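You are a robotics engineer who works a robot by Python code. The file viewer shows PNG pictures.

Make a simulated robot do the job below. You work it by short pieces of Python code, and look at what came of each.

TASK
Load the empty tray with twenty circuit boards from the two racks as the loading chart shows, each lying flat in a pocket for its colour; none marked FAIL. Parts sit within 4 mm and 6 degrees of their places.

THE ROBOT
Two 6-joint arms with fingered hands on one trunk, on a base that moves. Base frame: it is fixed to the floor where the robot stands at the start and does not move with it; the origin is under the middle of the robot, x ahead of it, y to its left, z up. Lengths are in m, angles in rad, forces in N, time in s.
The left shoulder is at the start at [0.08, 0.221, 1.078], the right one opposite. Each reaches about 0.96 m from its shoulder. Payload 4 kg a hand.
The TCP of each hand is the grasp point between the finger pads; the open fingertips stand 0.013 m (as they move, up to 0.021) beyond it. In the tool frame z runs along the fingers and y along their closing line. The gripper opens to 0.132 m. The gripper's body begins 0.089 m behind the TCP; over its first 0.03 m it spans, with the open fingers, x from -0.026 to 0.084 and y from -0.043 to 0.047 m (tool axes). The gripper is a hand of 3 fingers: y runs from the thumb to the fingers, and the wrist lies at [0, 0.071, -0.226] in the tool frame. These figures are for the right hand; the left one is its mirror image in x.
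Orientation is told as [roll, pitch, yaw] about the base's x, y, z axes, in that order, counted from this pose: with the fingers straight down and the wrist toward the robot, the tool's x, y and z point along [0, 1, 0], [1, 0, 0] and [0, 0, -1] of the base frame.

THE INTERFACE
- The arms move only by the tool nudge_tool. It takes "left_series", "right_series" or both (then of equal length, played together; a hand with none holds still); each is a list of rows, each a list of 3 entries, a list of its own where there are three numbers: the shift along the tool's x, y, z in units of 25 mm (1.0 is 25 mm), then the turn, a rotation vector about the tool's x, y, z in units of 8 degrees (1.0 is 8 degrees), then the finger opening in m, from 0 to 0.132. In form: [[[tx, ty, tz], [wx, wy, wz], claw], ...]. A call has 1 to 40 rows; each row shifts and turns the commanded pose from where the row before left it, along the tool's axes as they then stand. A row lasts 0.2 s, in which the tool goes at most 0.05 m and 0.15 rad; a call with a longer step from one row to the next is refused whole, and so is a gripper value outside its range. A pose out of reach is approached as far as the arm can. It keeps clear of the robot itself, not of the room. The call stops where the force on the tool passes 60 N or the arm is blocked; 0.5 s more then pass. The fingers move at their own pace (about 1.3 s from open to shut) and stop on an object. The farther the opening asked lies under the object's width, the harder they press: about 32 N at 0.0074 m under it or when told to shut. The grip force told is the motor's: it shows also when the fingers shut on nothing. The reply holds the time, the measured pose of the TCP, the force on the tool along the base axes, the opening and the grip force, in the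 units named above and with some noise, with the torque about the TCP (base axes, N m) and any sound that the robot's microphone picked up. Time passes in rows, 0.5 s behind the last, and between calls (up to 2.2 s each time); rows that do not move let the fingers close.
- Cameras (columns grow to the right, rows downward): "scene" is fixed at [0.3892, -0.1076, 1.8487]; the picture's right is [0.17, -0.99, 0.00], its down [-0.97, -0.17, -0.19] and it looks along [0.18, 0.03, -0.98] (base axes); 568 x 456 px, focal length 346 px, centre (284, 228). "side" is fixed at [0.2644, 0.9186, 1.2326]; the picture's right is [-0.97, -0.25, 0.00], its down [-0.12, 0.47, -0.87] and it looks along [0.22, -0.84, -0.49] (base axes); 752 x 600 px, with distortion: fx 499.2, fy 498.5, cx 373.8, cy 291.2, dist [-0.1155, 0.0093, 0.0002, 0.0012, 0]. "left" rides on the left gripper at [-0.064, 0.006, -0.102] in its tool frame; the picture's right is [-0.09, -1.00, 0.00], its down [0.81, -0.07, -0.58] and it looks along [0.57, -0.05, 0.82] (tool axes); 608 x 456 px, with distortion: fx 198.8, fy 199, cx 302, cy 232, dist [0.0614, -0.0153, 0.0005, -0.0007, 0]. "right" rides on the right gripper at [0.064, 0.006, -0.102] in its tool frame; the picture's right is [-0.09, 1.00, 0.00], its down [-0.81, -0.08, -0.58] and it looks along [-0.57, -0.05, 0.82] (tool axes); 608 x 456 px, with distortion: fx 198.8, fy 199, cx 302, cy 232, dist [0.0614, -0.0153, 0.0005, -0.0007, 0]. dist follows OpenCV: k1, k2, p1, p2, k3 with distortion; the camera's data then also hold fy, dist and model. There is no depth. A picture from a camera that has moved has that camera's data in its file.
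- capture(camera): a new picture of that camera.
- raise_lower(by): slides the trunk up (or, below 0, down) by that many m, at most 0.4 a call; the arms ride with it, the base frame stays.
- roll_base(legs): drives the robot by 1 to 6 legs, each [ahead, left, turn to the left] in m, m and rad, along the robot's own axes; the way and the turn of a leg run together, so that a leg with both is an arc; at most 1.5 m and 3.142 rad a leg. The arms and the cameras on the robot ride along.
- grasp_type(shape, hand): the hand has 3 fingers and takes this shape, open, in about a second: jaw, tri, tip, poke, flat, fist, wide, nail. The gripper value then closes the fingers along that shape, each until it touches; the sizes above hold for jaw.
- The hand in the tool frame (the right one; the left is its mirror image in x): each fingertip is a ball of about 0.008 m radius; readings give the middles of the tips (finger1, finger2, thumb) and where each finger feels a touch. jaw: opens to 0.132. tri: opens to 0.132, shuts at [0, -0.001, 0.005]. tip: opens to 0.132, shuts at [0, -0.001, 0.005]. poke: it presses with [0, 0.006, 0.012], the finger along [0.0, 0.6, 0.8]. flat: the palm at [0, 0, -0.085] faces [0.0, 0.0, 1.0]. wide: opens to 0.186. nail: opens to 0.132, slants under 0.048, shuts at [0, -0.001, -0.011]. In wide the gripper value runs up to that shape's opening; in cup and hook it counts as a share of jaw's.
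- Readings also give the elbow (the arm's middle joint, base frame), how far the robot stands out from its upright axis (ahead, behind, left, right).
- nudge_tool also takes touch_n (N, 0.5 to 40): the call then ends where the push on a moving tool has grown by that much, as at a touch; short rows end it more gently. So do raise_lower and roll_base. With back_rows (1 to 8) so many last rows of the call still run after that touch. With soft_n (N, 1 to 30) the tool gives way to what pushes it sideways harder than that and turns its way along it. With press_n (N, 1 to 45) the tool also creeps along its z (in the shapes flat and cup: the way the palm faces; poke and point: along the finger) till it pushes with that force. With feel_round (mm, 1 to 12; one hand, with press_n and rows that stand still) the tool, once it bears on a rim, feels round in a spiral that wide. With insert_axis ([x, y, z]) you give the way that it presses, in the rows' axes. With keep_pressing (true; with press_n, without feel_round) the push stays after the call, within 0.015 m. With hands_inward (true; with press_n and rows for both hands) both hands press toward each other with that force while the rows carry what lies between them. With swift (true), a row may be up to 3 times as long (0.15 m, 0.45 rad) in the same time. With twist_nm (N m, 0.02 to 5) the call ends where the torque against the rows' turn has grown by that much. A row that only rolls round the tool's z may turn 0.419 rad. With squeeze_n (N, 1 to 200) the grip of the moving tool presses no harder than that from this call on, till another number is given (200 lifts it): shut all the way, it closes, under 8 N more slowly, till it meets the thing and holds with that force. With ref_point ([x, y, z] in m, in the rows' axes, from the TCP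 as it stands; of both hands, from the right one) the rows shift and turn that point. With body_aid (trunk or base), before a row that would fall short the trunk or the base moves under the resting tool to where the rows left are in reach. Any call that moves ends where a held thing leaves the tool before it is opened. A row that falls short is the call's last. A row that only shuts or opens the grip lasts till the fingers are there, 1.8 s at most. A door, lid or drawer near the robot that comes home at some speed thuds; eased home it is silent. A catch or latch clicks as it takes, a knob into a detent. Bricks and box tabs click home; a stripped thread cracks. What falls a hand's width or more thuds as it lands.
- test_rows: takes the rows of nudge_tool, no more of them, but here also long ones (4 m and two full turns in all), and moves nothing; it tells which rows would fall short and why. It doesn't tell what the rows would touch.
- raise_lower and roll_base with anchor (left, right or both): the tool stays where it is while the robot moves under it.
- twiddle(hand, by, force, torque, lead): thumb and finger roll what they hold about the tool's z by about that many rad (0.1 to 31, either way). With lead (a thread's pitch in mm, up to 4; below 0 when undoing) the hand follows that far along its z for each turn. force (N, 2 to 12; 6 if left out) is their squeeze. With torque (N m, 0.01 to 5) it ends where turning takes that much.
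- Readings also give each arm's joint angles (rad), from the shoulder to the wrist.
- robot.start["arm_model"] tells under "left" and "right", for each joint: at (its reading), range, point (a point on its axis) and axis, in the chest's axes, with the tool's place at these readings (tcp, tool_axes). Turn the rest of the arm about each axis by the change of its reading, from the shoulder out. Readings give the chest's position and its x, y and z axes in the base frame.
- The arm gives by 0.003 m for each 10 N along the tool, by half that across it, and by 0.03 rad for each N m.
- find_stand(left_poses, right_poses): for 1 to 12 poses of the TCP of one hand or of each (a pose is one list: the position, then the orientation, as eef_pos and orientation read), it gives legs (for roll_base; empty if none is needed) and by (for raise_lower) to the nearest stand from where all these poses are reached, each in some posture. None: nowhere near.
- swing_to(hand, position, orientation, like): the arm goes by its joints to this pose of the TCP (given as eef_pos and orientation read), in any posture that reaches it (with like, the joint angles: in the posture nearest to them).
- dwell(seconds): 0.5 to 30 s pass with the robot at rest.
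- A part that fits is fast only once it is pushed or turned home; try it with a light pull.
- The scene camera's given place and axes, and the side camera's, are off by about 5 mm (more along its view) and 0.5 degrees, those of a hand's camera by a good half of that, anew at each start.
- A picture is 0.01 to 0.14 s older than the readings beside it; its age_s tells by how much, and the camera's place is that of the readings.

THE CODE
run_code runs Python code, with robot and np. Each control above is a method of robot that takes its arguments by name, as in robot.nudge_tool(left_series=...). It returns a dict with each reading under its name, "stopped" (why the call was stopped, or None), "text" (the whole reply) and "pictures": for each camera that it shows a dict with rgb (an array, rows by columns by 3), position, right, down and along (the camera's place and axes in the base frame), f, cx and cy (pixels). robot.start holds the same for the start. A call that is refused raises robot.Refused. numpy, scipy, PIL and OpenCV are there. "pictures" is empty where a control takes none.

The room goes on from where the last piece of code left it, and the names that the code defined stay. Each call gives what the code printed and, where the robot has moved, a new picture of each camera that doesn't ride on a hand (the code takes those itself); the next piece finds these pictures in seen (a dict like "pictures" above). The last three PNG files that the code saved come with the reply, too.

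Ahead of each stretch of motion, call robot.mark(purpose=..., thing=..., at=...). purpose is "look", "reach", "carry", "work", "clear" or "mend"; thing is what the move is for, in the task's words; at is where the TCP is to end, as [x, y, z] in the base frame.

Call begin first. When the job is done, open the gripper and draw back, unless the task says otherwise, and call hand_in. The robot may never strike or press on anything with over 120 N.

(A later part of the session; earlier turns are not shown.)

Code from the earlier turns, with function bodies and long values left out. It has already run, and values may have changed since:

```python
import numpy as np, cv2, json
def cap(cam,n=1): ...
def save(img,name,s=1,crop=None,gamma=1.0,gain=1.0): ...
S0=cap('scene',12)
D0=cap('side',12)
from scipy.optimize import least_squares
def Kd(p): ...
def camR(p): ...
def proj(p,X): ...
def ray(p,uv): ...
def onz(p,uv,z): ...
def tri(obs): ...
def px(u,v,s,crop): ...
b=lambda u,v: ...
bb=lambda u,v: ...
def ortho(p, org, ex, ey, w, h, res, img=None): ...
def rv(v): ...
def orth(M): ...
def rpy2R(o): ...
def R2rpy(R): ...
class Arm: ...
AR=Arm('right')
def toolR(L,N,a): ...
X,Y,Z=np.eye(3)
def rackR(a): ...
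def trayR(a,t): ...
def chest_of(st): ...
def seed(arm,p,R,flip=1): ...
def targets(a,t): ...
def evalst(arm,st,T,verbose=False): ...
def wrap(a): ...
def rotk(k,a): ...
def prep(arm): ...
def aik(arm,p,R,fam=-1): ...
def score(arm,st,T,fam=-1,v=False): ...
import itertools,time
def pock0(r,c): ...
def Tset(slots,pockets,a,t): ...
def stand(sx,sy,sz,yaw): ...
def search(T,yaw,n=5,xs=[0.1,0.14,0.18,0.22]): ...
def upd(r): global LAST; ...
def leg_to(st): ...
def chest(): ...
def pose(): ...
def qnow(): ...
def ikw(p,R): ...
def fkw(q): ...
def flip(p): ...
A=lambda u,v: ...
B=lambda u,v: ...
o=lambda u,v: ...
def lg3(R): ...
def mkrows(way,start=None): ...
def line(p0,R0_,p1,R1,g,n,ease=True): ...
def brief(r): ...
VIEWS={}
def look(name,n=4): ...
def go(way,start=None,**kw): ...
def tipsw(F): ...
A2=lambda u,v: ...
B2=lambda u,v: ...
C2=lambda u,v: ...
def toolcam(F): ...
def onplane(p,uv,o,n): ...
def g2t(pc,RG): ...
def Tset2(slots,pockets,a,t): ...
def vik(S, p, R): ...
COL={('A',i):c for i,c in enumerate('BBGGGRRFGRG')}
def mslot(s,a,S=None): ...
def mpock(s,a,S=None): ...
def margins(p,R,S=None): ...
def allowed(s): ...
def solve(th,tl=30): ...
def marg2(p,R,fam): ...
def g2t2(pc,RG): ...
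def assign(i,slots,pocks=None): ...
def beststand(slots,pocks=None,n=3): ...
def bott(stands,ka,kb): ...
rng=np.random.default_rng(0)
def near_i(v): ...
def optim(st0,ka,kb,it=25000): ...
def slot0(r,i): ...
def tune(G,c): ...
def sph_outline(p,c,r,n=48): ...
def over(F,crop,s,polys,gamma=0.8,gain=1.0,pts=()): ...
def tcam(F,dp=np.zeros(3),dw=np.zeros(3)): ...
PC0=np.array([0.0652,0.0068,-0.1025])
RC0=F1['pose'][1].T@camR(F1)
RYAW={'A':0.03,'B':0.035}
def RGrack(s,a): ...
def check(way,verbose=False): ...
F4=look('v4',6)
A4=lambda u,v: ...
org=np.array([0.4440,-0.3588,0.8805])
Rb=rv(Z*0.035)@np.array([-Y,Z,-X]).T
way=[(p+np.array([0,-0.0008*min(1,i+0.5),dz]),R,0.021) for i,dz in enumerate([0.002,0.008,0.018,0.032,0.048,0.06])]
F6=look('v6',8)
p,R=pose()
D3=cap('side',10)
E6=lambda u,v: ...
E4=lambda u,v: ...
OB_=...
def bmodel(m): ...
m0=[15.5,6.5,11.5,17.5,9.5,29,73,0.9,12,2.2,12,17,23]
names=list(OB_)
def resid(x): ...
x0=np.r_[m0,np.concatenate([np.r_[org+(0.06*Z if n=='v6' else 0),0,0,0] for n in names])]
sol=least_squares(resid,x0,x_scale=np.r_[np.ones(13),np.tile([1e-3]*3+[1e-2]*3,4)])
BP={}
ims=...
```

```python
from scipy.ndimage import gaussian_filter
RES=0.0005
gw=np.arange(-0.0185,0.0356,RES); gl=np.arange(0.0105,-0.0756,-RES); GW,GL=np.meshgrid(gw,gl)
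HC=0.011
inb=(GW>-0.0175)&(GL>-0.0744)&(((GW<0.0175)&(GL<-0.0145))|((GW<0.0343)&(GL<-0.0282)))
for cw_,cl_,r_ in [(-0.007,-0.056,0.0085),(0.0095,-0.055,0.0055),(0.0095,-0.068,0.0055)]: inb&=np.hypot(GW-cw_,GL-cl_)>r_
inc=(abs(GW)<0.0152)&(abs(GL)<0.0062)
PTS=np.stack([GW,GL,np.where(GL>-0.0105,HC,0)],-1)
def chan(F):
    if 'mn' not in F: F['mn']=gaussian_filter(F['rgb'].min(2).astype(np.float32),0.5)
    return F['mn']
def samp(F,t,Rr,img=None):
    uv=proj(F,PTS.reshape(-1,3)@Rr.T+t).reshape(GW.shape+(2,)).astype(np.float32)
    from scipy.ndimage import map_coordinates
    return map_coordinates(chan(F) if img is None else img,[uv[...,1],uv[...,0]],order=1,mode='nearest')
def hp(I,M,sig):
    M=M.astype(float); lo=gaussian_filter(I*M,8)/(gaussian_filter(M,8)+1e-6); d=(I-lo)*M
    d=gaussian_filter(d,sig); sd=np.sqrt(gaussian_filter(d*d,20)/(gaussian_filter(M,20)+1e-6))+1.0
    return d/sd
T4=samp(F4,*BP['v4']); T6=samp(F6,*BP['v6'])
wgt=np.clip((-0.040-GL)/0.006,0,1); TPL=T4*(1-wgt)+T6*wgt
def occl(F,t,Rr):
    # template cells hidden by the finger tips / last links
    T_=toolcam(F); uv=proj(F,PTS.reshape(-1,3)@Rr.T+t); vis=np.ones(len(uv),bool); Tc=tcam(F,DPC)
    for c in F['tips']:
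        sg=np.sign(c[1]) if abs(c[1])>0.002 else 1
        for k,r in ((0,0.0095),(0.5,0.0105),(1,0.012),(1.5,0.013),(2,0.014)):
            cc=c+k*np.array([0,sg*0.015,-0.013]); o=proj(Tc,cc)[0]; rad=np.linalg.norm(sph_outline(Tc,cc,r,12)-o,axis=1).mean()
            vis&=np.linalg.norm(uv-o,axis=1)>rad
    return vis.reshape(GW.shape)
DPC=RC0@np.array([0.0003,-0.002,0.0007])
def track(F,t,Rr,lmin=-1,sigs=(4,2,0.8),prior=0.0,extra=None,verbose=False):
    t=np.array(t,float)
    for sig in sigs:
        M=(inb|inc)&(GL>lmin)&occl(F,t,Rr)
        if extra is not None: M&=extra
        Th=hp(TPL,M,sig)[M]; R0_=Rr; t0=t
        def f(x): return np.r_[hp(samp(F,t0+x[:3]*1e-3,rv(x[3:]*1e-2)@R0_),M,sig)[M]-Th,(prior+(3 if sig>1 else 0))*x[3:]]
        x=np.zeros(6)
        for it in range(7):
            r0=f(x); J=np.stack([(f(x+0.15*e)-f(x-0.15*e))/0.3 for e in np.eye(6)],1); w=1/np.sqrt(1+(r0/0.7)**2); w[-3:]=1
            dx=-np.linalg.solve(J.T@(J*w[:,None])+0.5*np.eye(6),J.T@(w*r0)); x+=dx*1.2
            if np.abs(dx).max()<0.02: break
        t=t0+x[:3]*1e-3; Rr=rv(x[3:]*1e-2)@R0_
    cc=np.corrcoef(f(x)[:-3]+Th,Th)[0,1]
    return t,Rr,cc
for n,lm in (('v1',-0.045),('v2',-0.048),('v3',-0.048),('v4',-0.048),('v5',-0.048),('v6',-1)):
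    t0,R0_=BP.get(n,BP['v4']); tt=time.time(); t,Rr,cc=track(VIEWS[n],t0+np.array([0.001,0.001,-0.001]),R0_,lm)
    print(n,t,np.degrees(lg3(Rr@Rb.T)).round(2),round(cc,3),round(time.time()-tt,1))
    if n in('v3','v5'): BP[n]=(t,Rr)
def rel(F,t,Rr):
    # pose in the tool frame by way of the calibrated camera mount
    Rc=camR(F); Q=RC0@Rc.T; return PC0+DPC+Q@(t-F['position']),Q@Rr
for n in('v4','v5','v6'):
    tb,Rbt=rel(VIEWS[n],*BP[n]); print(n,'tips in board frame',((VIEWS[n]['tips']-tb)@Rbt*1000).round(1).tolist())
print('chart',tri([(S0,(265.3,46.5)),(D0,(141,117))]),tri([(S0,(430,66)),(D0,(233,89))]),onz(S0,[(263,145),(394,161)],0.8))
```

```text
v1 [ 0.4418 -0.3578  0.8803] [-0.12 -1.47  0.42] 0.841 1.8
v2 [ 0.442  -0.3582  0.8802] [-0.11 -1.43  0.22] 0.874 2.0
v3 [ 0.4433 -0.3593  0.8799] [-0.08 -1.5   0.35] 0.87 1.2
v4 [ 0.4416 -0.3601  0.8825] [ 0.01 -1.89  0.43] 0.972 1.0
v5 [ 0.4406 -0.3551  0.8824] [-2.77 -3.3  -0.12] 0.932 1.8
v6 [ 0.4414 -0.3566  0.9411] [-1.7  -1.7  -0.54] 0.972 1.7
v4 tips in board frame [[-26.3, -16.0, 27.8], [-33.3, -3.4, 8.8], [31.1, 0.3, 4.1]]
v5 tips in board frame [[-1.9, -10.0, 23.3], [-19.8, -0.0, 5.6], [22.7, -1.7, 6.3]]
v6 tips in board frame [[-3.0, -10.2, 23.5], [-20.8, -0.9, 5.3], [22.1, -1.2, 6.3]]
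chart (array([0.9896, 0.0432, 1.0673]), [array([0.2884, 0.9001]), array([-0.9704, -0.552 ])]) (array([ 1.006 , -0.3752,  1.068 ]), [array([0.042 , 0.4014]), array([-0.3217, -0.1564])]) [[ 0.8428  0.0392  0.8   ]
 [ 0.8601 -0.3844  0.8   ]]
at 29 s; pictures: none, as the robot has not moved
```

```python
ZT=0.836   # tray insert top, to be refined
TRAY={'o':np.array([0.7063,0.4225,ZT]),'R':rv(Z*0.035),'px':0.065,'py':0.12}
def pocket(pk): # origin (under connector middle, at insert top) and axes W,L,N
    return TRAY['o']+TRAY['R']@np.array([-TRAY['px']*pk[0],-TRAY['py']*pk[1],0]),TRAY['R']
print(pocket((1,1))[0])
SLOTC={'A':np.array([0.4345,-0.188,0.8825]),'B':np.array([0.4425,-0.3585,0.8822])} # board origin of slot 10
def slot(s):
    Rz=rv(Z*RYAW[s[0]]); return SLOTC[s[0]]+Rz@X*0.036*(10-s[1]),Rz@rv(Y*np.radians(-1.6))@np.array([-Y,Z,-X]).T
INRACK=set(COL)-{('B',10)}; PLACED=set()
def obstacles(skip=()):
    ob=[]
    def box(o,Rr,lo,hi,nm): lo=np.array(lo)*1e-3;hi=np.array(hi)*1e-3; ob.append((o+Rr@((lo+hi)/2),Rr,(hi-lo)/2,nm))
    for s in INRACK:
        if s in skip: continue
        o,Rr=slot(s); box(o,Rr,(-17.5,-75,-1.6),(17.5,10,0),s); box(o,Rr,(-17.5,-75,-1.6),(34.5,-28,2),s); box(o,Rr,(-15.5,-6.7,0),(15.5,6.7,11),s)
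    for k in 'AB':
        o=SLOTC[k]; box(o,rv(Z*RYAW[k]),(-28,-42,-85),(385,24,-47),'rack'+k)
    o,Rr=pocket((0,0))
    box(o,Rr,(-320,-500,-40),(80,100,0),'insert')
    box(o,Rr,(-320,-500,-40),(-304,100,25),'rim near'); box(o,Rr,(62,-500,-40),(82,100,25),'rim far')
    box(o,Rr,(-320,82,-40),(82,102,25),'rim left'); box(o,Rr,(-320,-502,-40),(82,-482,25),'rim right')
    for pk in PLACED: o,Rr=pocket(pk); box(o,Rr,(-15.5,-6.7,0),(15.5,6.7,2.5),pk)
    box(np.array([0.358,0,0.80]),np.eye(3),(0,-520,-40),(700,550,0),'table')
    box(np.array([0.845,-0.17,0.80]),rv(Z*0.04)@rv(Y*np.arctan2(0.147,0.267)),(-3,-215,0),(30,215,310),'chart')
    box(np.array([0,-0.585,0]),np.eye(3),(-1000,-100,0),(1500,0,2000),'wall')
    return ob
def handsph(g,held=False):
    S=[]; h=g/2+0.008
    for x,sg,hh in ((0.0124,1,0.0105 if held else h),(-0.0124,1,0.0228 if held else h),(0,-1,0.0183 if held else h)):
        tip=np.array([x,sg*hh,0.0045]); dip=np.array([x,sg*(0.0225+0.68*hh if sg>0 else 0.018+0.68*hh),-0.008-0.16*hh]); pip=np.array([x,sg*(0.05+0.16*hh),-0.044]); mcp=np.array([x,sg*0.025,-0.085])
        for a,b,ra,rb,n in ((tip,dip,0.008,0.0092,3),(dip,pip,0.0095,0.011,5),(pip,mcp,0.012,0.013,4)):
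            for k in np.arange(n)/n: S.append(np.r_[a+(b-a)*k,ra+(rb-ra)*k])
    S+=[[0,0.005,-0.112,0.036],[-0.04,0.005,-0.122,0.017],[0.068,0.017,-0.106,0.015],[0.068,-0.004,-0.106,0.015],[0.045,0.007,-0.11,0.01],[0,0.03,-0.165,0.04],[0,0.071,-0.226,0.062]]
    return np.array(S)
BOUT=np.array([(-17.5,10),(17.5,10),(17.5,-28),(34.5,-28),(34.5,-75),(-17.5,-75),(-17.5,10)])*1e-3
BPTS=np.array([np.r_[a+(b-a)*k,-0.0008,0.001] for a,b in zip(BOUT[:-1],BOUT[1:]) for k in np.arange(5)/5])
def clearance(way,hold=None,skip=(),ignore=(),sub=2):
    ob=[o for o in obstacles(skip) if o[3] not in ignore]; C=np.array([o[0] for o in ob]); RR=np.array([o[1] for o in ob]); Hh=np.array([o[2] for o in ob]); out=[]
    for i in range(len(way)):
      best=(9,None)
      for k in range(sub if i else 1):
        p,R,g=way[i]
        if k: p=p+(way[i-1][0]-p)*k/sub; R=R@rv(lg3(R.T@way[i-1][1])*k/sub)
        S=handsph(g,hold is not None); nh=len(S)
        if hold is not None: S=np.vstack([S,np.c_[BPTS[:,:3]@hold[1].T+hold[0],BPTS[:,3]]])
        P=S[:,:3]@R.T+p; rad=S[:,3]; q=ikw(p,R)
        if q is not None:
            J=fkw(q)[2]; P=np.vstack([P,J[2],J[3],(J[3]+J[4])/2]); rad=np.r_[rad,0.08,0.06,0.045]
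        loc=np.einsum('pob,obc->poc',P[:,None]-C[None],RR); e=np.abs(loc)-Hh
        d=np.linalg.norm(np.maximum(e,0),axis=2)+np.minimum(e.max(2),0)-rad[:,None]
        a,b=np.unravel_index(d.argmin(),d.shape)
        if d[a,b]<best[0]: best=(d[a,b],(int(a) if a<nh else ('board' if a<len(S) else 'arm'),ob[b][3]))
      out.append(best)
    return out
def showcl(cl): print(' '.join(f"{d*1000:.0f}" for d,_ in cl),'| min',min(cl,key=lambda c:c[0])[1])
def sm(x): x=np.clip(x,0,1); return x*x*(3-2*x)
def retime(P,Rs,vmax=0.042,wmax=0.138,acc=2.5,slow=None):
    dm=np.array([max(np.linalg.norm(P[i+1]-P[i])/vmax,np.linalg.norm(lg3(Rs[i].T@Rs[i+1]))/wmax) for i in range(len(P)-1)])
    if slow is not None: dm=dm*slow[1:]
    m=np.r_[0,np.cumsum(dm+1e-9)]; n=int(np.ceil(m[-1]+acc-1)); n=max(n,2)
    v=np.minimum(1,np.minimum(np.arange(n)+1,n-np.arange(n))/acc)
    while v.sum()<m[-1]: n+=1; v=np.minimum(1,np.minimum(np.arange(n)+1,n-np.arange(n))/acc)
    u=np.interp(np.cumsum(v)/v.sum()*m[-1],m,np.arange(len(m))); out=[]
    for x in u:
        i=min(int(x),len(P)-2); f=x-i; out.append((P[i]+(P[i+1]-P[i])*f,Rs[i]@rv(lg3(Rs[i].T@Rs[i+1])*f)))
    return out
def transit(p0,R0_,p1,R1,ztop,u0=0.1,u1=0.92,ua=0.3,ub=0.55,mix=1.0,zq0=0.05,zq1=0.02,**kw):
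    # xy and orientation blend between the joint-space path (mix=1) and the straight one; height has its own profile
    q0=ikw(p0+zq0*Z,R0_); q1=ikw(p1+zq1*Z,R1); w=lg3(R0_.T@R1); P=[];Rs=[]
    for u in np.linspace(0,1,160):
        s=sm((u-u0)/(u1-u0)); pj,Rj,_=fkw(q0+(q1-q0)*s); pl=p0+(p1-p0)*s; Rl=R0_@rv(w*s)
        pp=pl+(pj-pl)*mix; Rr=Rl@rv(lg3(Rl.T@Rj)*max(mix,kw.get('rmix',0)))
        pp[2]=p0[2]+(ztop-p0[2])*np.sin(np.pi/2*np.clip(u/ua,0,1))+(p1[2]-ztop)*(1-np.cos(np.pi/2*np.clip((u-ub)/(1-ub),0,1)))
        P.append(pp);Rs.append(Rr)
    P[-1]=p1;Rs[-1]=R1
    return retime(P,Rs)
def tool_for(hold,tb,Rbw): R=Rbw@hold[1].T; return tb-R@hold[0],R
def place_pose(pk,h,t=np.radians(7),roll=0.0,dw=0.0,dl=0.0):
    o,Rr=pocket(pk); return o+Rr@np.array([dw,dl,h]),Rr@rv(Y*roll)@rv(X*t)
HOLD=rel(F6,*BP['v6'])
p,R=pose(); p1,R1=tool_for(HOLD,*place_pose((1,1),0.04))
for mix in (1,0.5,0):
    way=[(a,b,0.021) for a,b in transit(p,R,p1,R1,0.99,u0=0.05,ua=0.25,mix=mix,zq0=0.0,zq1=0.0)]
    check(way,True); showcl(clearance(way,HOLD)); print(sum(np.linalg.norm(way[i+1][0]-way[i][0]) for i in range(len(way)-1)), robot.test_rows(right_series=mkrows(way))['text'][:200])
```

```text
[0.6455 0.3003 0.836 ]
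n 23 margins [ 0.44  1.1   0.27  2.01  0.25 -0.  ] q5max -1.27 dq 0.13 elbow z 0.946 x 0.409
22 14 16 20 20 27 42 27 27 28 30 44 69 70 81 96 97 97 94 88 73 46 29 | min ('board', ('B', 9))
0.864002669284983 every row is in reach
right fingertips at the last pose, as now bent (base frame): [[0.642, 0.288, 0.899], [0.624, 0.299, 0.883], [0.667, 0.3, 0.884]]
n 21 margins [ 0.44  1.1   0.21  2.01  0.23 -0.01] q5max -1.27 dq 0.21 elbow z 0.946 x 0.357
22 17 19 28 39 27 21 23 29 41 62 70 76 83 92 100 97 90 74 46 29 | min ('board', ('B', 9))
0.78399206079651 every row is in reach
right fingertips at the last pose, as now bent (base frame): [[0.643, 0.288, 0.9], [0.624, 0.299, 0.883], [0.667, 0.3, 0.884]]
n 21 margins [ 0.43  1.03  0.01  1.99  0.24 -0.  ] q5max -1.27 dq 0.29 elbow z 0.946 x 0.357
22 21 24 31 27 18 20 28 43 56 62 78 93 90 90 93 97 90 74 45 29 | min ('board', ('A', 9))
0.7565083109505629 every row is in reach
right fingertips at the last pose, as now bent (base frame): [[0.642, 0.288, 0.899], [0.624, 0.299, 0.883], [0.667, 0.3, 0.884]]
at 29 s; pictures: scene, side
```

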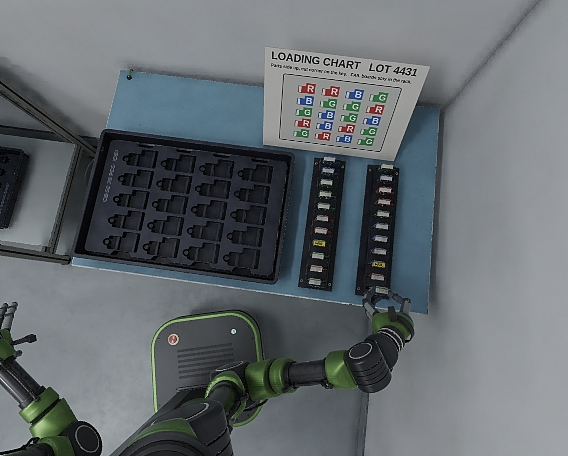

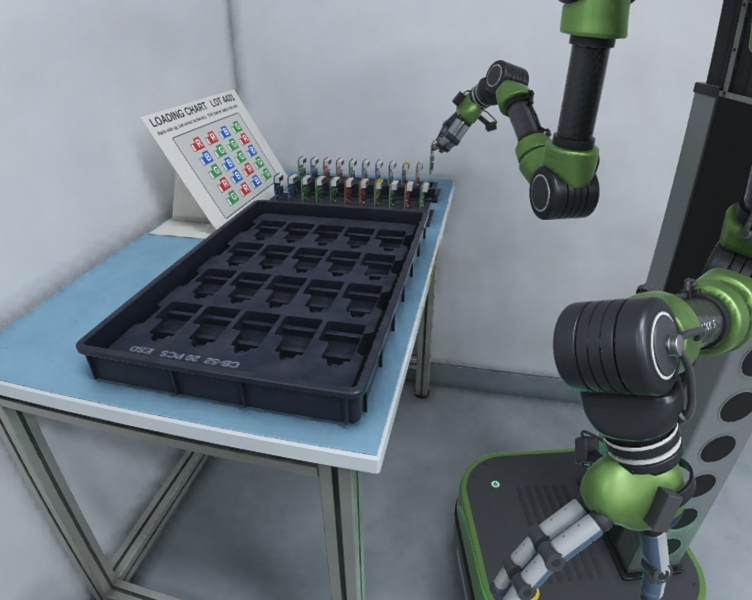

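```python
def transit(p0,R0_,p1,R1,ztop,u0=0.1,u1=0.92,ua=0.3,ub=0.45,mix=0.7,zq0=0.05,zq1=0.02,endz=0.0):
    q0=ikw(p0+zq0*Z,R0_); q1=ikw(p1+zq1*Z,R1); P=[];Rs=[]; c,Rc=chest()
    for u in np.linspace(0,1,120):
        s=sm((u-u0)/(u1-u0)); pj=fkw(q0+(q1-q0)*s)[0]; pl=p0+(p1-p0)*s
        pp=pl+(pj-pl)*mix
        v=np.clip((u-ub)/(1-ub),0,1); dn=(1-endz)*(0.5*sm(v)+0.5*v*v)+endz*(1-np.cos(np.pi/2*v))
        pp[2]=p0[2]+(ztop-p0[2])*np.sin(np.pi/2*np.clip(u/ua,0,1))+(p1[2]-ztop)*dn
        qa=ikw(p0+np.clip(pp[2]-p0[2] if u<0.5 else 9,0,zq0)*Z,R0_); qb=ikw(p1+np.clip(pp[2]-p1[2] if u>0.5 else 9,0,zq1)*Z,R1)
        q=qa+(qb-qa)*s; tc=Rc.T@(pp-c)
        for it in range(8):
            t,Rr,Pj,Aj=AR.fk(q); e=tc-t
            if np.linalg.norm(e)<2e-5: break
            J=np.cross(Aj[:3],t-Pj[:3]).T; q[:3]+=J.T@np.linalg.solve(J@J.T+1e-6*np.eye(3),e)
        P.append(pp);Rs.append(Rc@Rr)
    P[-1]=p1;Rs[-1]=R1;Rs[0]=R0_
    return retime(P,Rs)
for mix in (1,0.6):
    way=[(a,b,0.021) for a,b in transit(p,R,p1,R1,0.99,u0=0.05,ua=0.25,u1=1.0,mix=mix,zq0=0.02,zq1=0.0)]
    m,dq=check(way,True); cl=clearance(way,HOLD); showcl(cl); tx=robot.test_rows(right_series=mkrows(way))['text']; print(sum(np.linalg.norm(way[i+1][0]-way[i][0]) for i in range(len(way)-1)), tx[:100])
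if m>0.09 and min(c[0] for c in cl)>0.012 and tx.startswith('every row'):
    r=go(way); F7=look('v7',8); save(F7['rgb'],'a.png',2,gamma=0.8,gain=1.3)
```

```text
n 52 margins [0.44 1.04 0.22 2.01 0.4  0.05] q5max -1.27 dq 0.5 elbow z 0.946 x 0.42
22 13 16 20 23 28 39 27 18 19 25 39 40 48 56 52 47 42 43 48 55 62 65 66 61 56 47 39 40 43 51 58 61 59 54 45 37 38 43 51 56 58 53 46 37 35 39 47 53 51 36 29 | min ('board', ('B', 9))
Traceback (most recent call last):
  File "code41", line 20, in <module>
    m,dq=check(way,True); cl=clearance(way,HOLD); showcl(cl); tx=robot.test_rows(right_series=mkrows(way))['text']; print(sum(np.linalg.norm(way[i+1][0]-way[i][0]) for i in range(len(way)-1)), tx[:100])
                                                                 ~~~~~~~~~~~~~~~^^^^^^^^^^^^^^^^^^^^^^^^^^
Refused: the rows must be a list of 1 to 40 entries
at 29 s; pictures: none, as the robot has not moved
```

```python
def transit(p0,R0_,p1,R1,zq0,zq1,bump=0.0,bs=0.5,u0=0.1,u1=0.95,ua=0.3,ub=0.75,mix=1.0,ret=True):
    q0=ikw(p0+zq0*Z,R0_); q1=ikw(p1+zq1*Z,R1); P=[];Rs=[]
    if q0 is None or q1 is None: return None
    for u in np.linspace(0,1,100):
        s=sm((u-u0)/(u1-u0)); pj,Rj,_=fkw(q0+(q1-q0)*s); pl=p0+zq0*Z+(p1+zq1*Z-p0-zq0*Z)*s
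        pp=pl+(pj-pl)*mix
        pp[2]+=-zq0*(1-np.sin(np.pi/2*np.clip(u/ua,0,1)))-zq1*(1-np.cos(np.pi/2*np.clip((u-ub)/(1-ub),0,1)))
        pp[2]+=bump*np.sin(np.pi*s**(np.log(0.5)/np.log(bs)))**2 if s>0 else 0
        P.append(pp);Rs.append(Rj)
    P[-1]=p1;Rs[-1]=R1;Rs[0]=R0_
    return retime(P,Rs)
for zq0,bump,mix in ((0.03,0,1),(0.045,0,1),(0.045,0.02,1),(0.045,0.0,0.6),(0.06,0.0,0.6)):
    way=[(a,b,0.021) for a,b in transit(p,R,p1,R1,zq0,0.005,bump,0.3,u0=0.03,ua=0.22,u1=1.0,mix=mix)]
    m,dq=check(way,True); cl=clearance(way,HOLD); showcl(cl); print(sum(np.linalg.norm(way[i+1][0]-way[i][0]) for i in range(len(way)-1)), [round(float(w[0][2]),3) for w in way[::2]])
```

```text
n 22 margins [0.45 1.11 0.28 2.01 0.54 0.18] q5max -1.27 dq 0.11 elbow z 0.946 x 0.388
17 1 -1 -4 -11 3 -8 -20 -21 -21 -20 -20 -21 -21 -21 -20 -21 -19 -6 7 19 27 | min ('board', 'table')
0.8350378828407231 [0.956, 0.929, 0.894, 0.868, 0.85, 0.84, 0.838, 0.844, 0.855, 0.871, 0.887]
n 23 margins [0.44 1.1  0.27 2.01 0.54 0.18] q5max -1.27 dq 0.11 elbow z 0.946 x 0.389
21 -0 2 -2 -1 -3 10 -5 -19 -17 -20 -17 -17 -20 -19 -21 -21 -21 -14 -3 9 20 27 | min ('board', 'insert')
0.8432259056757243 [0.959, 0.949, 0.915, 0.887, 0.867, 0.854, 0.848, 0.848, 0.854, 0.866, 0.881, 0.889]
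n 23 margins [0.44 1.1  0.27 2.01 0.54 0.18] q5max -1.27 dq 0.11 elbow z 0.946 x 0.389
21 5 1 -2 -1 7 21 -4 -18 -16 -19 -10 -16 -19 -20 -20 -20 -21 -12 -2 10 20 27 | min ('board', 'insert')
0.8405979778371145 [0.959, 0.96, 0.932, 0.906, 0.884, 0.868, 0.858, 0.854, 0.858, 0.867, 0.881, 0.889]
n 21 margins [0.44 1.1  0.26 2.01 0.38 0.16] q5max -1.27 dq 0.15 elbow z 0.946 x 0.362
22 7 -1 2 27 7 -3 -7 -12 -2 -11 -17 -18 -15 -12 -7 -0 7 16 23 28 | min ('board', 'insert')
0.7570583881695874 [0.959, 0.959, 0.932, 0.911, 0.896, 0.885, 0.879, 0.878, 0.881, 0.887, 0.889]
n 21 margins [0.44 1.1  0.24 2.01 0.37 0.16] q5max -1.27 dq 0.15 elbow z 0.946 x 0.362
22 18 8 5 21 12 2 -4 -6 -3 -8 -11 -10 -9 -7 -3 3 10 17 24 28 | min ('board', 'rim right')
0.7692136126167766 [0.959, 0.976, 0.948, 0.926, 0.908, 0.895, 0.887, 0.883, 0.884, 0.888, 0.889]
at 29 s; pictures: none, as the robot has not moved
```

```python
def transit(p0,R0_,p1,R1,ztop,u0=0.1,u1=1.0,ua=0.3,ub=0.35,mix=0.7,zq0=0.04,zq1=0.0,endz=0.0):
    q0=ikw(p0+zq0*Z,R0_); q1=ikw(p1+zq1*Z,R1); P=[];Rs=[]
    for u in np.linspace(0,1,90):
        s=sm((u-u0)/(u1-u0)); pj,Rj,_=fkw(q0+(q1-q0)*s); pl=p0+(p1-p0)*s
        pp=pl+(pj-pl)*mix
        v=np.clip((u-ub)/(1-ub),0,1); dn=(1-endz)*sm(v)+endz*(1-np.cos(np.pi/2*v))
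        pp[2]=p0[2]+(ztop-p0[2])*np.sin(np.pi/2*np.clip(u/ua,0,1))+(p1[2]-ztop)*dn
        P.append(pp);Rs.append(Rj)
    P[-1]=p1;Rs[-1]=R1;Rs[0]=R0_
    return retime(P,Rs)
def plen(way): return sum(np.linalg.norm(way[i+1][0]-way[i][0]) for i in range(len(way)-1))
for zt,ub,mix in ((0.985,0.3,0.7),(0.985,0.2,0.7),(0.98,0.25,0.5),(0.98,0.25,1.0)):
    way=[(a,b,0.021) for a,b in transit(p,R,p1,R1,zt,u0=0.04,ua=0.2,ub=ub,mix=mix,zq0=0.03)]
    m,dq=check(way,True); cl=clearance(way,HOLD); showcl(cl); print(plen(way))
```

```text
n 21 margins [0.44 1.1  0.25 2.01 0.24 0.1 ] q5max -1.27 dq 0.15 elbow z 0.946 x 0.372
22 16 15 16 28 29 16 9 4 10 31 26 25 41 43 40 38 35 32 30 29 | min ('board', ('A', 5))
0.7755283741684786
n 21 margins [0.44 1.1  0.25 2.01 0.27 0.11] q5max -1.27 dq 0.15 elbow z 0.946 x 0.371
22 16 15 13 25 26 7 -0 -2 6 21 16 15 36 35 34 32 31 30 29 29 | min ('board', ('A', 5))
0.774405653496274
n 20 margins [0.44 1.1  0.24 2.01 0.21 0.11] q5max -1.27 dq 0.18 elbow z 0.946 x 0.358
22 15 11 18 29 10 2 -0 8 24 19 18 36 38 36 34 32 31 30 29 | min ('board', ('A', 6))
0.7414031478622817
n 22 margins [0.44 1.1  0.27 2.01 0.35 0.11] q5max -1.27 dq 0.12 elbow z 0.946 x 0.397
22 12 10 10 8 14 38 7 -0 -5 -2 21 16 15 36 36 34 33 32 31 30 29 | min ('board', ('A', 3))
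0.8289635197013941
at 29 s; pictures: none, as the robot has not moved
```

```python
way=[(a,b,0.021) for a,b in transit(p,R,p1,R1,0.997,u0=0.05,ua=0.24,ub=0.27,mix=0.7,zq0=0.04)]
m,dq=check(way,True); cl=clearance(way,HOLD); showcl(cl); tx=robot.test_rows(right_series=mkrows(way))['text']; print(tx[:60])
if m>0.085 and min(c[0] for c in cl)>0.01 and tx.startswith('every row'):
    r=go(way); F7=look('v7',8); save(F7['rgb'],'a.png',2,gamma=0.8,gain=1.3)
```

```text
n 21 margins [0.43 1.1  0.24 2.01 0.23 0.1 ] q5max -1.27 dq 0.15 elbow z 0.946 x 0.373
22 19 24 27 32 37 24 15 9 11 30 29 27 40 44 41 38 36 33 30 29 | min ('board', ('A', 5))
every row is in reach
right fingertips at the last pose, as
at 29 s; pictures: scene, side
```

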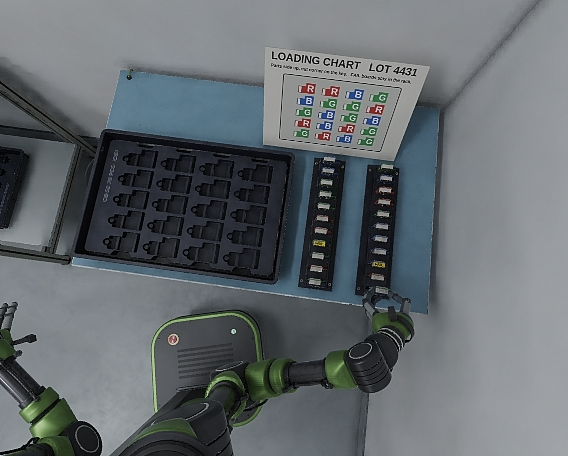

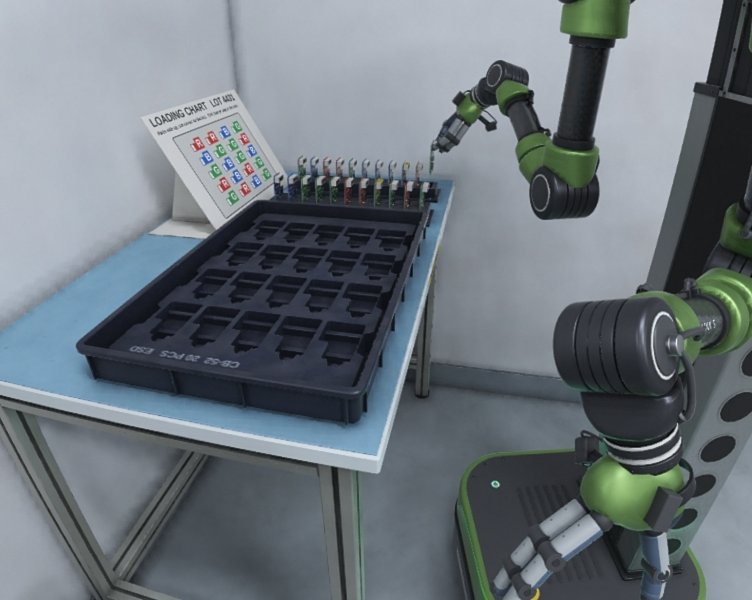

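```python
def transit(p0,R0_,p1,R1,ztop,u0=0.1,u1=1.0,ua=0.3,ub=0.35,mix=0.7,zq0=0.04,zq1=0.0,endz=0.0,d6=0.0,n=60):
    q0=ikw(p0+zq0*Z,R0_); q1=ikw(p1+zq1*Z,R1); P=[];Rs=[]
    for u in np.linspace(0,1,n):
        s=sm((u-u0)/(u1-u0)); q=q0+(q1-q0)*s; pj,Rj,_=fkw(q); pl=p0+(p1-p0)*s
        if d6: q[5]+=d6*np.sin(np.pi*s); Rj=fkw(q)[1]
        pp=pl+(pj-pl)*mix
        v=np.clip((u-ub)/(1-ub),0,1); dn=(1-endz)*sm(v)+endz*(1-np.cos(np.pi/2*v))
        pp[2]=p0[2]+(ztop-p0[2])*np.sin(np.pi/2*np.clip(u/ua,0,1))+(p1[2]-ztop)*dn
        P.append(pp);Rs.append(Rj)
    P[-1]=p1;Rs[-1]=R1;Rs[0]=R0_
    return retime(P,Rs)
def elbow_ok(qs):
    e=np.array([AR.fk(q)[2][2] for q in qs])
    return np.hypot(np.maximum(np.maximum(e[:,0]+0.065,-0.19-e[:,0]),0),np.maximum(abs(e[:,1])-0.12,0)).min()
def pathcost(way,p0,p1,hold,skip,need=0.022,c0=0.004,c1=0.004,ignore=()):
    qs=[ikw(w[0],w[1]) for w in way]
    if any(q is None for q in qs) or len(way)>36: return 1e3,None
    qs=np.array(qs); m=np.array([AR.margin(q) for q in qs]); m[:,2]=np.minimum(m[:,2],qs[:,2]-0.2); m[:,4]=np.minimum(m[:,4],-qs[:,4]-0.08)
    mt=min(0.15,m[0].min(),m[-1].min())
    cl=np.array([c[0] for c in clearance(way,hold,skip,ignore,sub=2)])
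    P=np.array([w[0] for w in way]); d0=np.linalg.norm((P-p0)[:,:2],axis=1); d1=np.linalg.norm((P-p1)[:,:2],axis=1)
    d1=np.r_[d1[0],d1[:-1]]*0+d1; d0=np.r_[0,d0[:-1]]
    req=np.minimum(need,np.minimum(c0+0.25*d0,c1+0.25*d1))
    dq=np.abs(np.diff(qs,axis=0)).max(); ec=elbow_ok(qs)
    pen=np.maximum(req-cl,0).max()*60+max(mt-m.min(),0)*8+max(dq-0.22,0)*3+max(0.10-ec,0)*20
    return plen(way)+0.012*len(way)+pen,dict(pen=round(float(pen),3),m=round(float(m.min()),3),dq=round(float(dq),2),elb=round(float(ec),3),n=len(way),len=round(float(plen(way)),3),cl=' '.join(f'{c*1000:.0f}' for c in cl))
def optimise(make,x0,sc,lo,hi,cost,it=90):
    x=np.array(x0,float); way=make(x); c,info=cost(way); sig=1.0
    for k in range(it):
        y=np.clip(x+rng.normal(size=len(x))*np.array(sc)*sig*(rng.random(len(x))<0.5),lo,hi); w2=make(y); c2,i2=cost(w2)
        if c2<c: x,way,c,info=y,w2,c2,i2; sig=min(sig*1.3,1.5)
        else: sig=max(sig*0.96,0.25)
    print('plan',x.round(3),info); return way,info
tt=time.time()
way,info=optimise(lambda x:[(a,b,0.021) for a,b in transit(p,R,p1,R1,x[0],u0=x[1],ua=x[2],ub=x[3],mix=x[4],d6=x[5],zq0=0.04)],[1.005,0.05,0.24,0.3,0.7,0.05],[0.01,0.03,0.05,0.06,0.15,0.05],[0.95,0.0,0.15,0.1,0.2,-0.1],[1.05,0.2,0.5,0.6,1.0,0.3],lambda w:pathcost(w,p,p1,HOLD,(),c0=0.015,c1=0.02))
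print(time.time()-tt)
tx=robot.test_rows(right_series=mkrows(way))['text']; print(tx[:60])
if info['pen']<0.2 and tx.startswith('every row'):
    r=go(way); F7=look('v7',8); save(F7['rgb'],'a.png',2,gamma=0.8,gain=1.3)
```

```text
plan [1.016 0.002 0.196 0.268 0.618 0.189] {'pen': 0.0, 'm': 0.15, 'dq': 0.16, 'elb': 0.189, 'n': 22, 'len': 0.789, 'cl': '21 21 36 46 47 53 43 34 30 25 38 44 40 45 55 50 46 42 38 34 31 29'}
6.683304071426392
every row is in reach
right fingertips at the last pose, as 
t 34.6 stop None pos [0.6503, 0.3019, 0.8905] ori [0.809, -0.224, -2.961] F [0.2, -1.0, -1.0] gap 0.0229 grip 9.0
  tips [[0.0117, 0.0122, 0.0024], [-0.012, 0.0215, 0.0067], [-0.0002, -0.0194, 0.0038]] q [-0.524, 0.864, 0.0, 0.675, -0.85, -1.473, -2.826]
  ! right_touch: [-, [-0.0094, 0.0171, 0.0056], [-0.0022, -0.0133, 0.0037]]
  ! right joints allow a turn about the tool's z of: [0.349, -0.175]
  err mm [-0.1  2.9  1.6] rot [-0.0008 -0.0022 -0.0002]
at 35 s; pictures: scene, side, a.png
```

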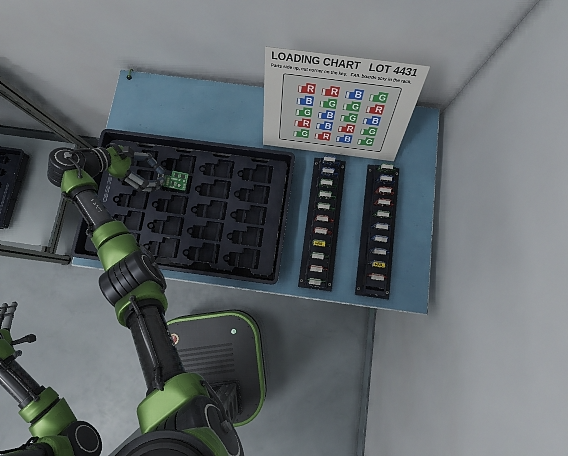

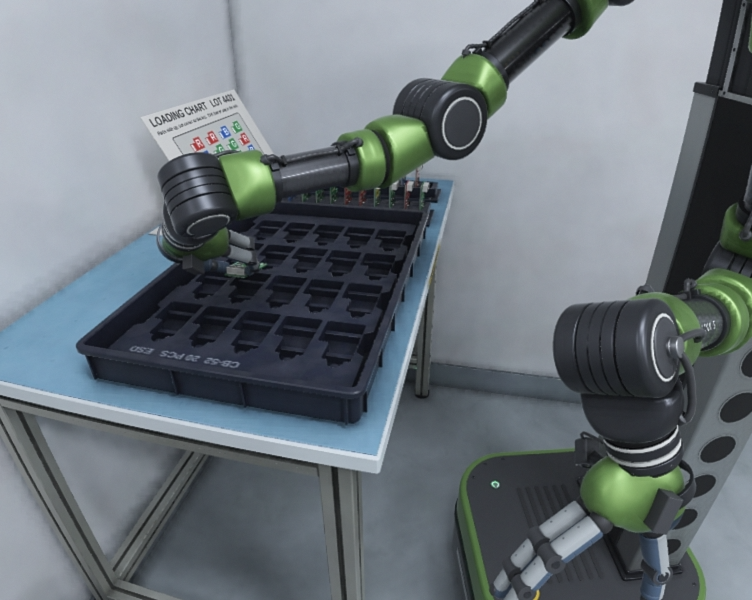

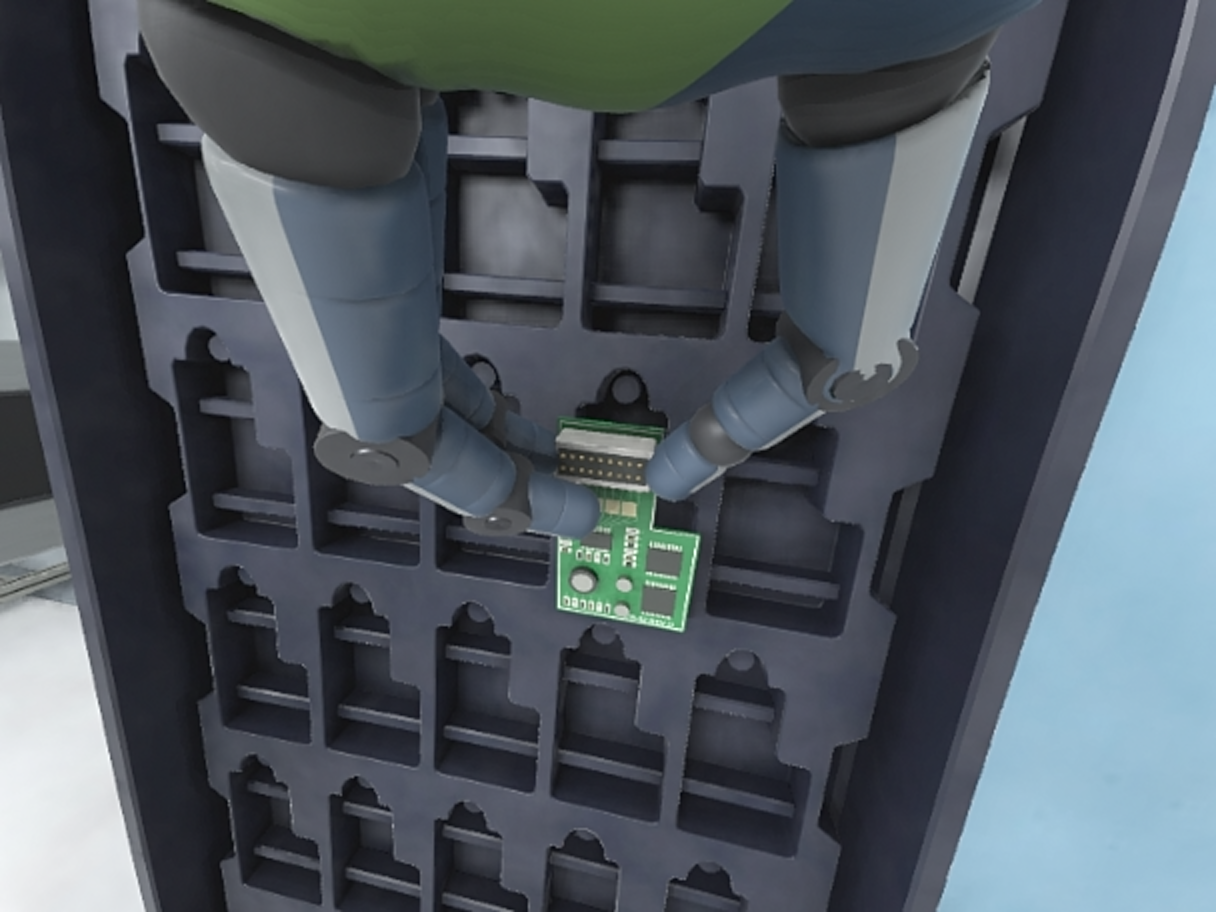

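```python
def calcam(F):
    # hand camera with the calibrated mount shift applied
    q=dict(F); q['position']=F['position']+camR(F)@RC0.T@DPC; return q
def inhand(F,hold,**kw):
    Q=RC0@camR(F).T; t=F['position']+Q.T@(hold[0]-PC0-DPC); Rr=Q.T@hold[1]
    t,Rr,cc=track(F,t,Rr,**kw); h=rel(F,t,Rr)
    print('in hand: cc %.2f'%cc,'shift mm',(hold[1].T@(h[0]-hold[0])*1000).round(1),'turn deg',np.degrees(lg3(hold[1].T@h[1])).round(1),'tips',((F['tips'][1:]-h[0])@h[1]*1000).round(1).tolist())
    return h,t,Rr,cc
H7,t7,R7,_=inhand(F7,HOLD); print(t7,np.degrees(lg3(TRAY['R'].T@R7)))
o,Rr=pocket((1,1))
im=ortho(F7,o+Rr@np.array([-0.26,0.14,0]),Rr[:,0],-Rr[:,1],0.42,0.40,0.0003); save(im,'a.png',gamma=0.8,gain=1.8)
save(F7['rgb'],'b.png',6,(200,280,430,440),gamma=0.8,gain=1.8)
save(F7['rgb'],'c.png',7,(210,40,400,230),gamma=0.8,gain=1.8)
```

```text
in hand: cc 0.94 shift mm [ 1.  1. -0.] turn deg [ 5.2  0.1 -0.5] tips [[-20.3, -1.7, 5.1], [22.3, -0.9, 6.2]]
[0.6468 0.3029 0.8771] [12.2894  0.1478 -0.3657]
at 35 s; pictures: a.png, b.png, c.png
```

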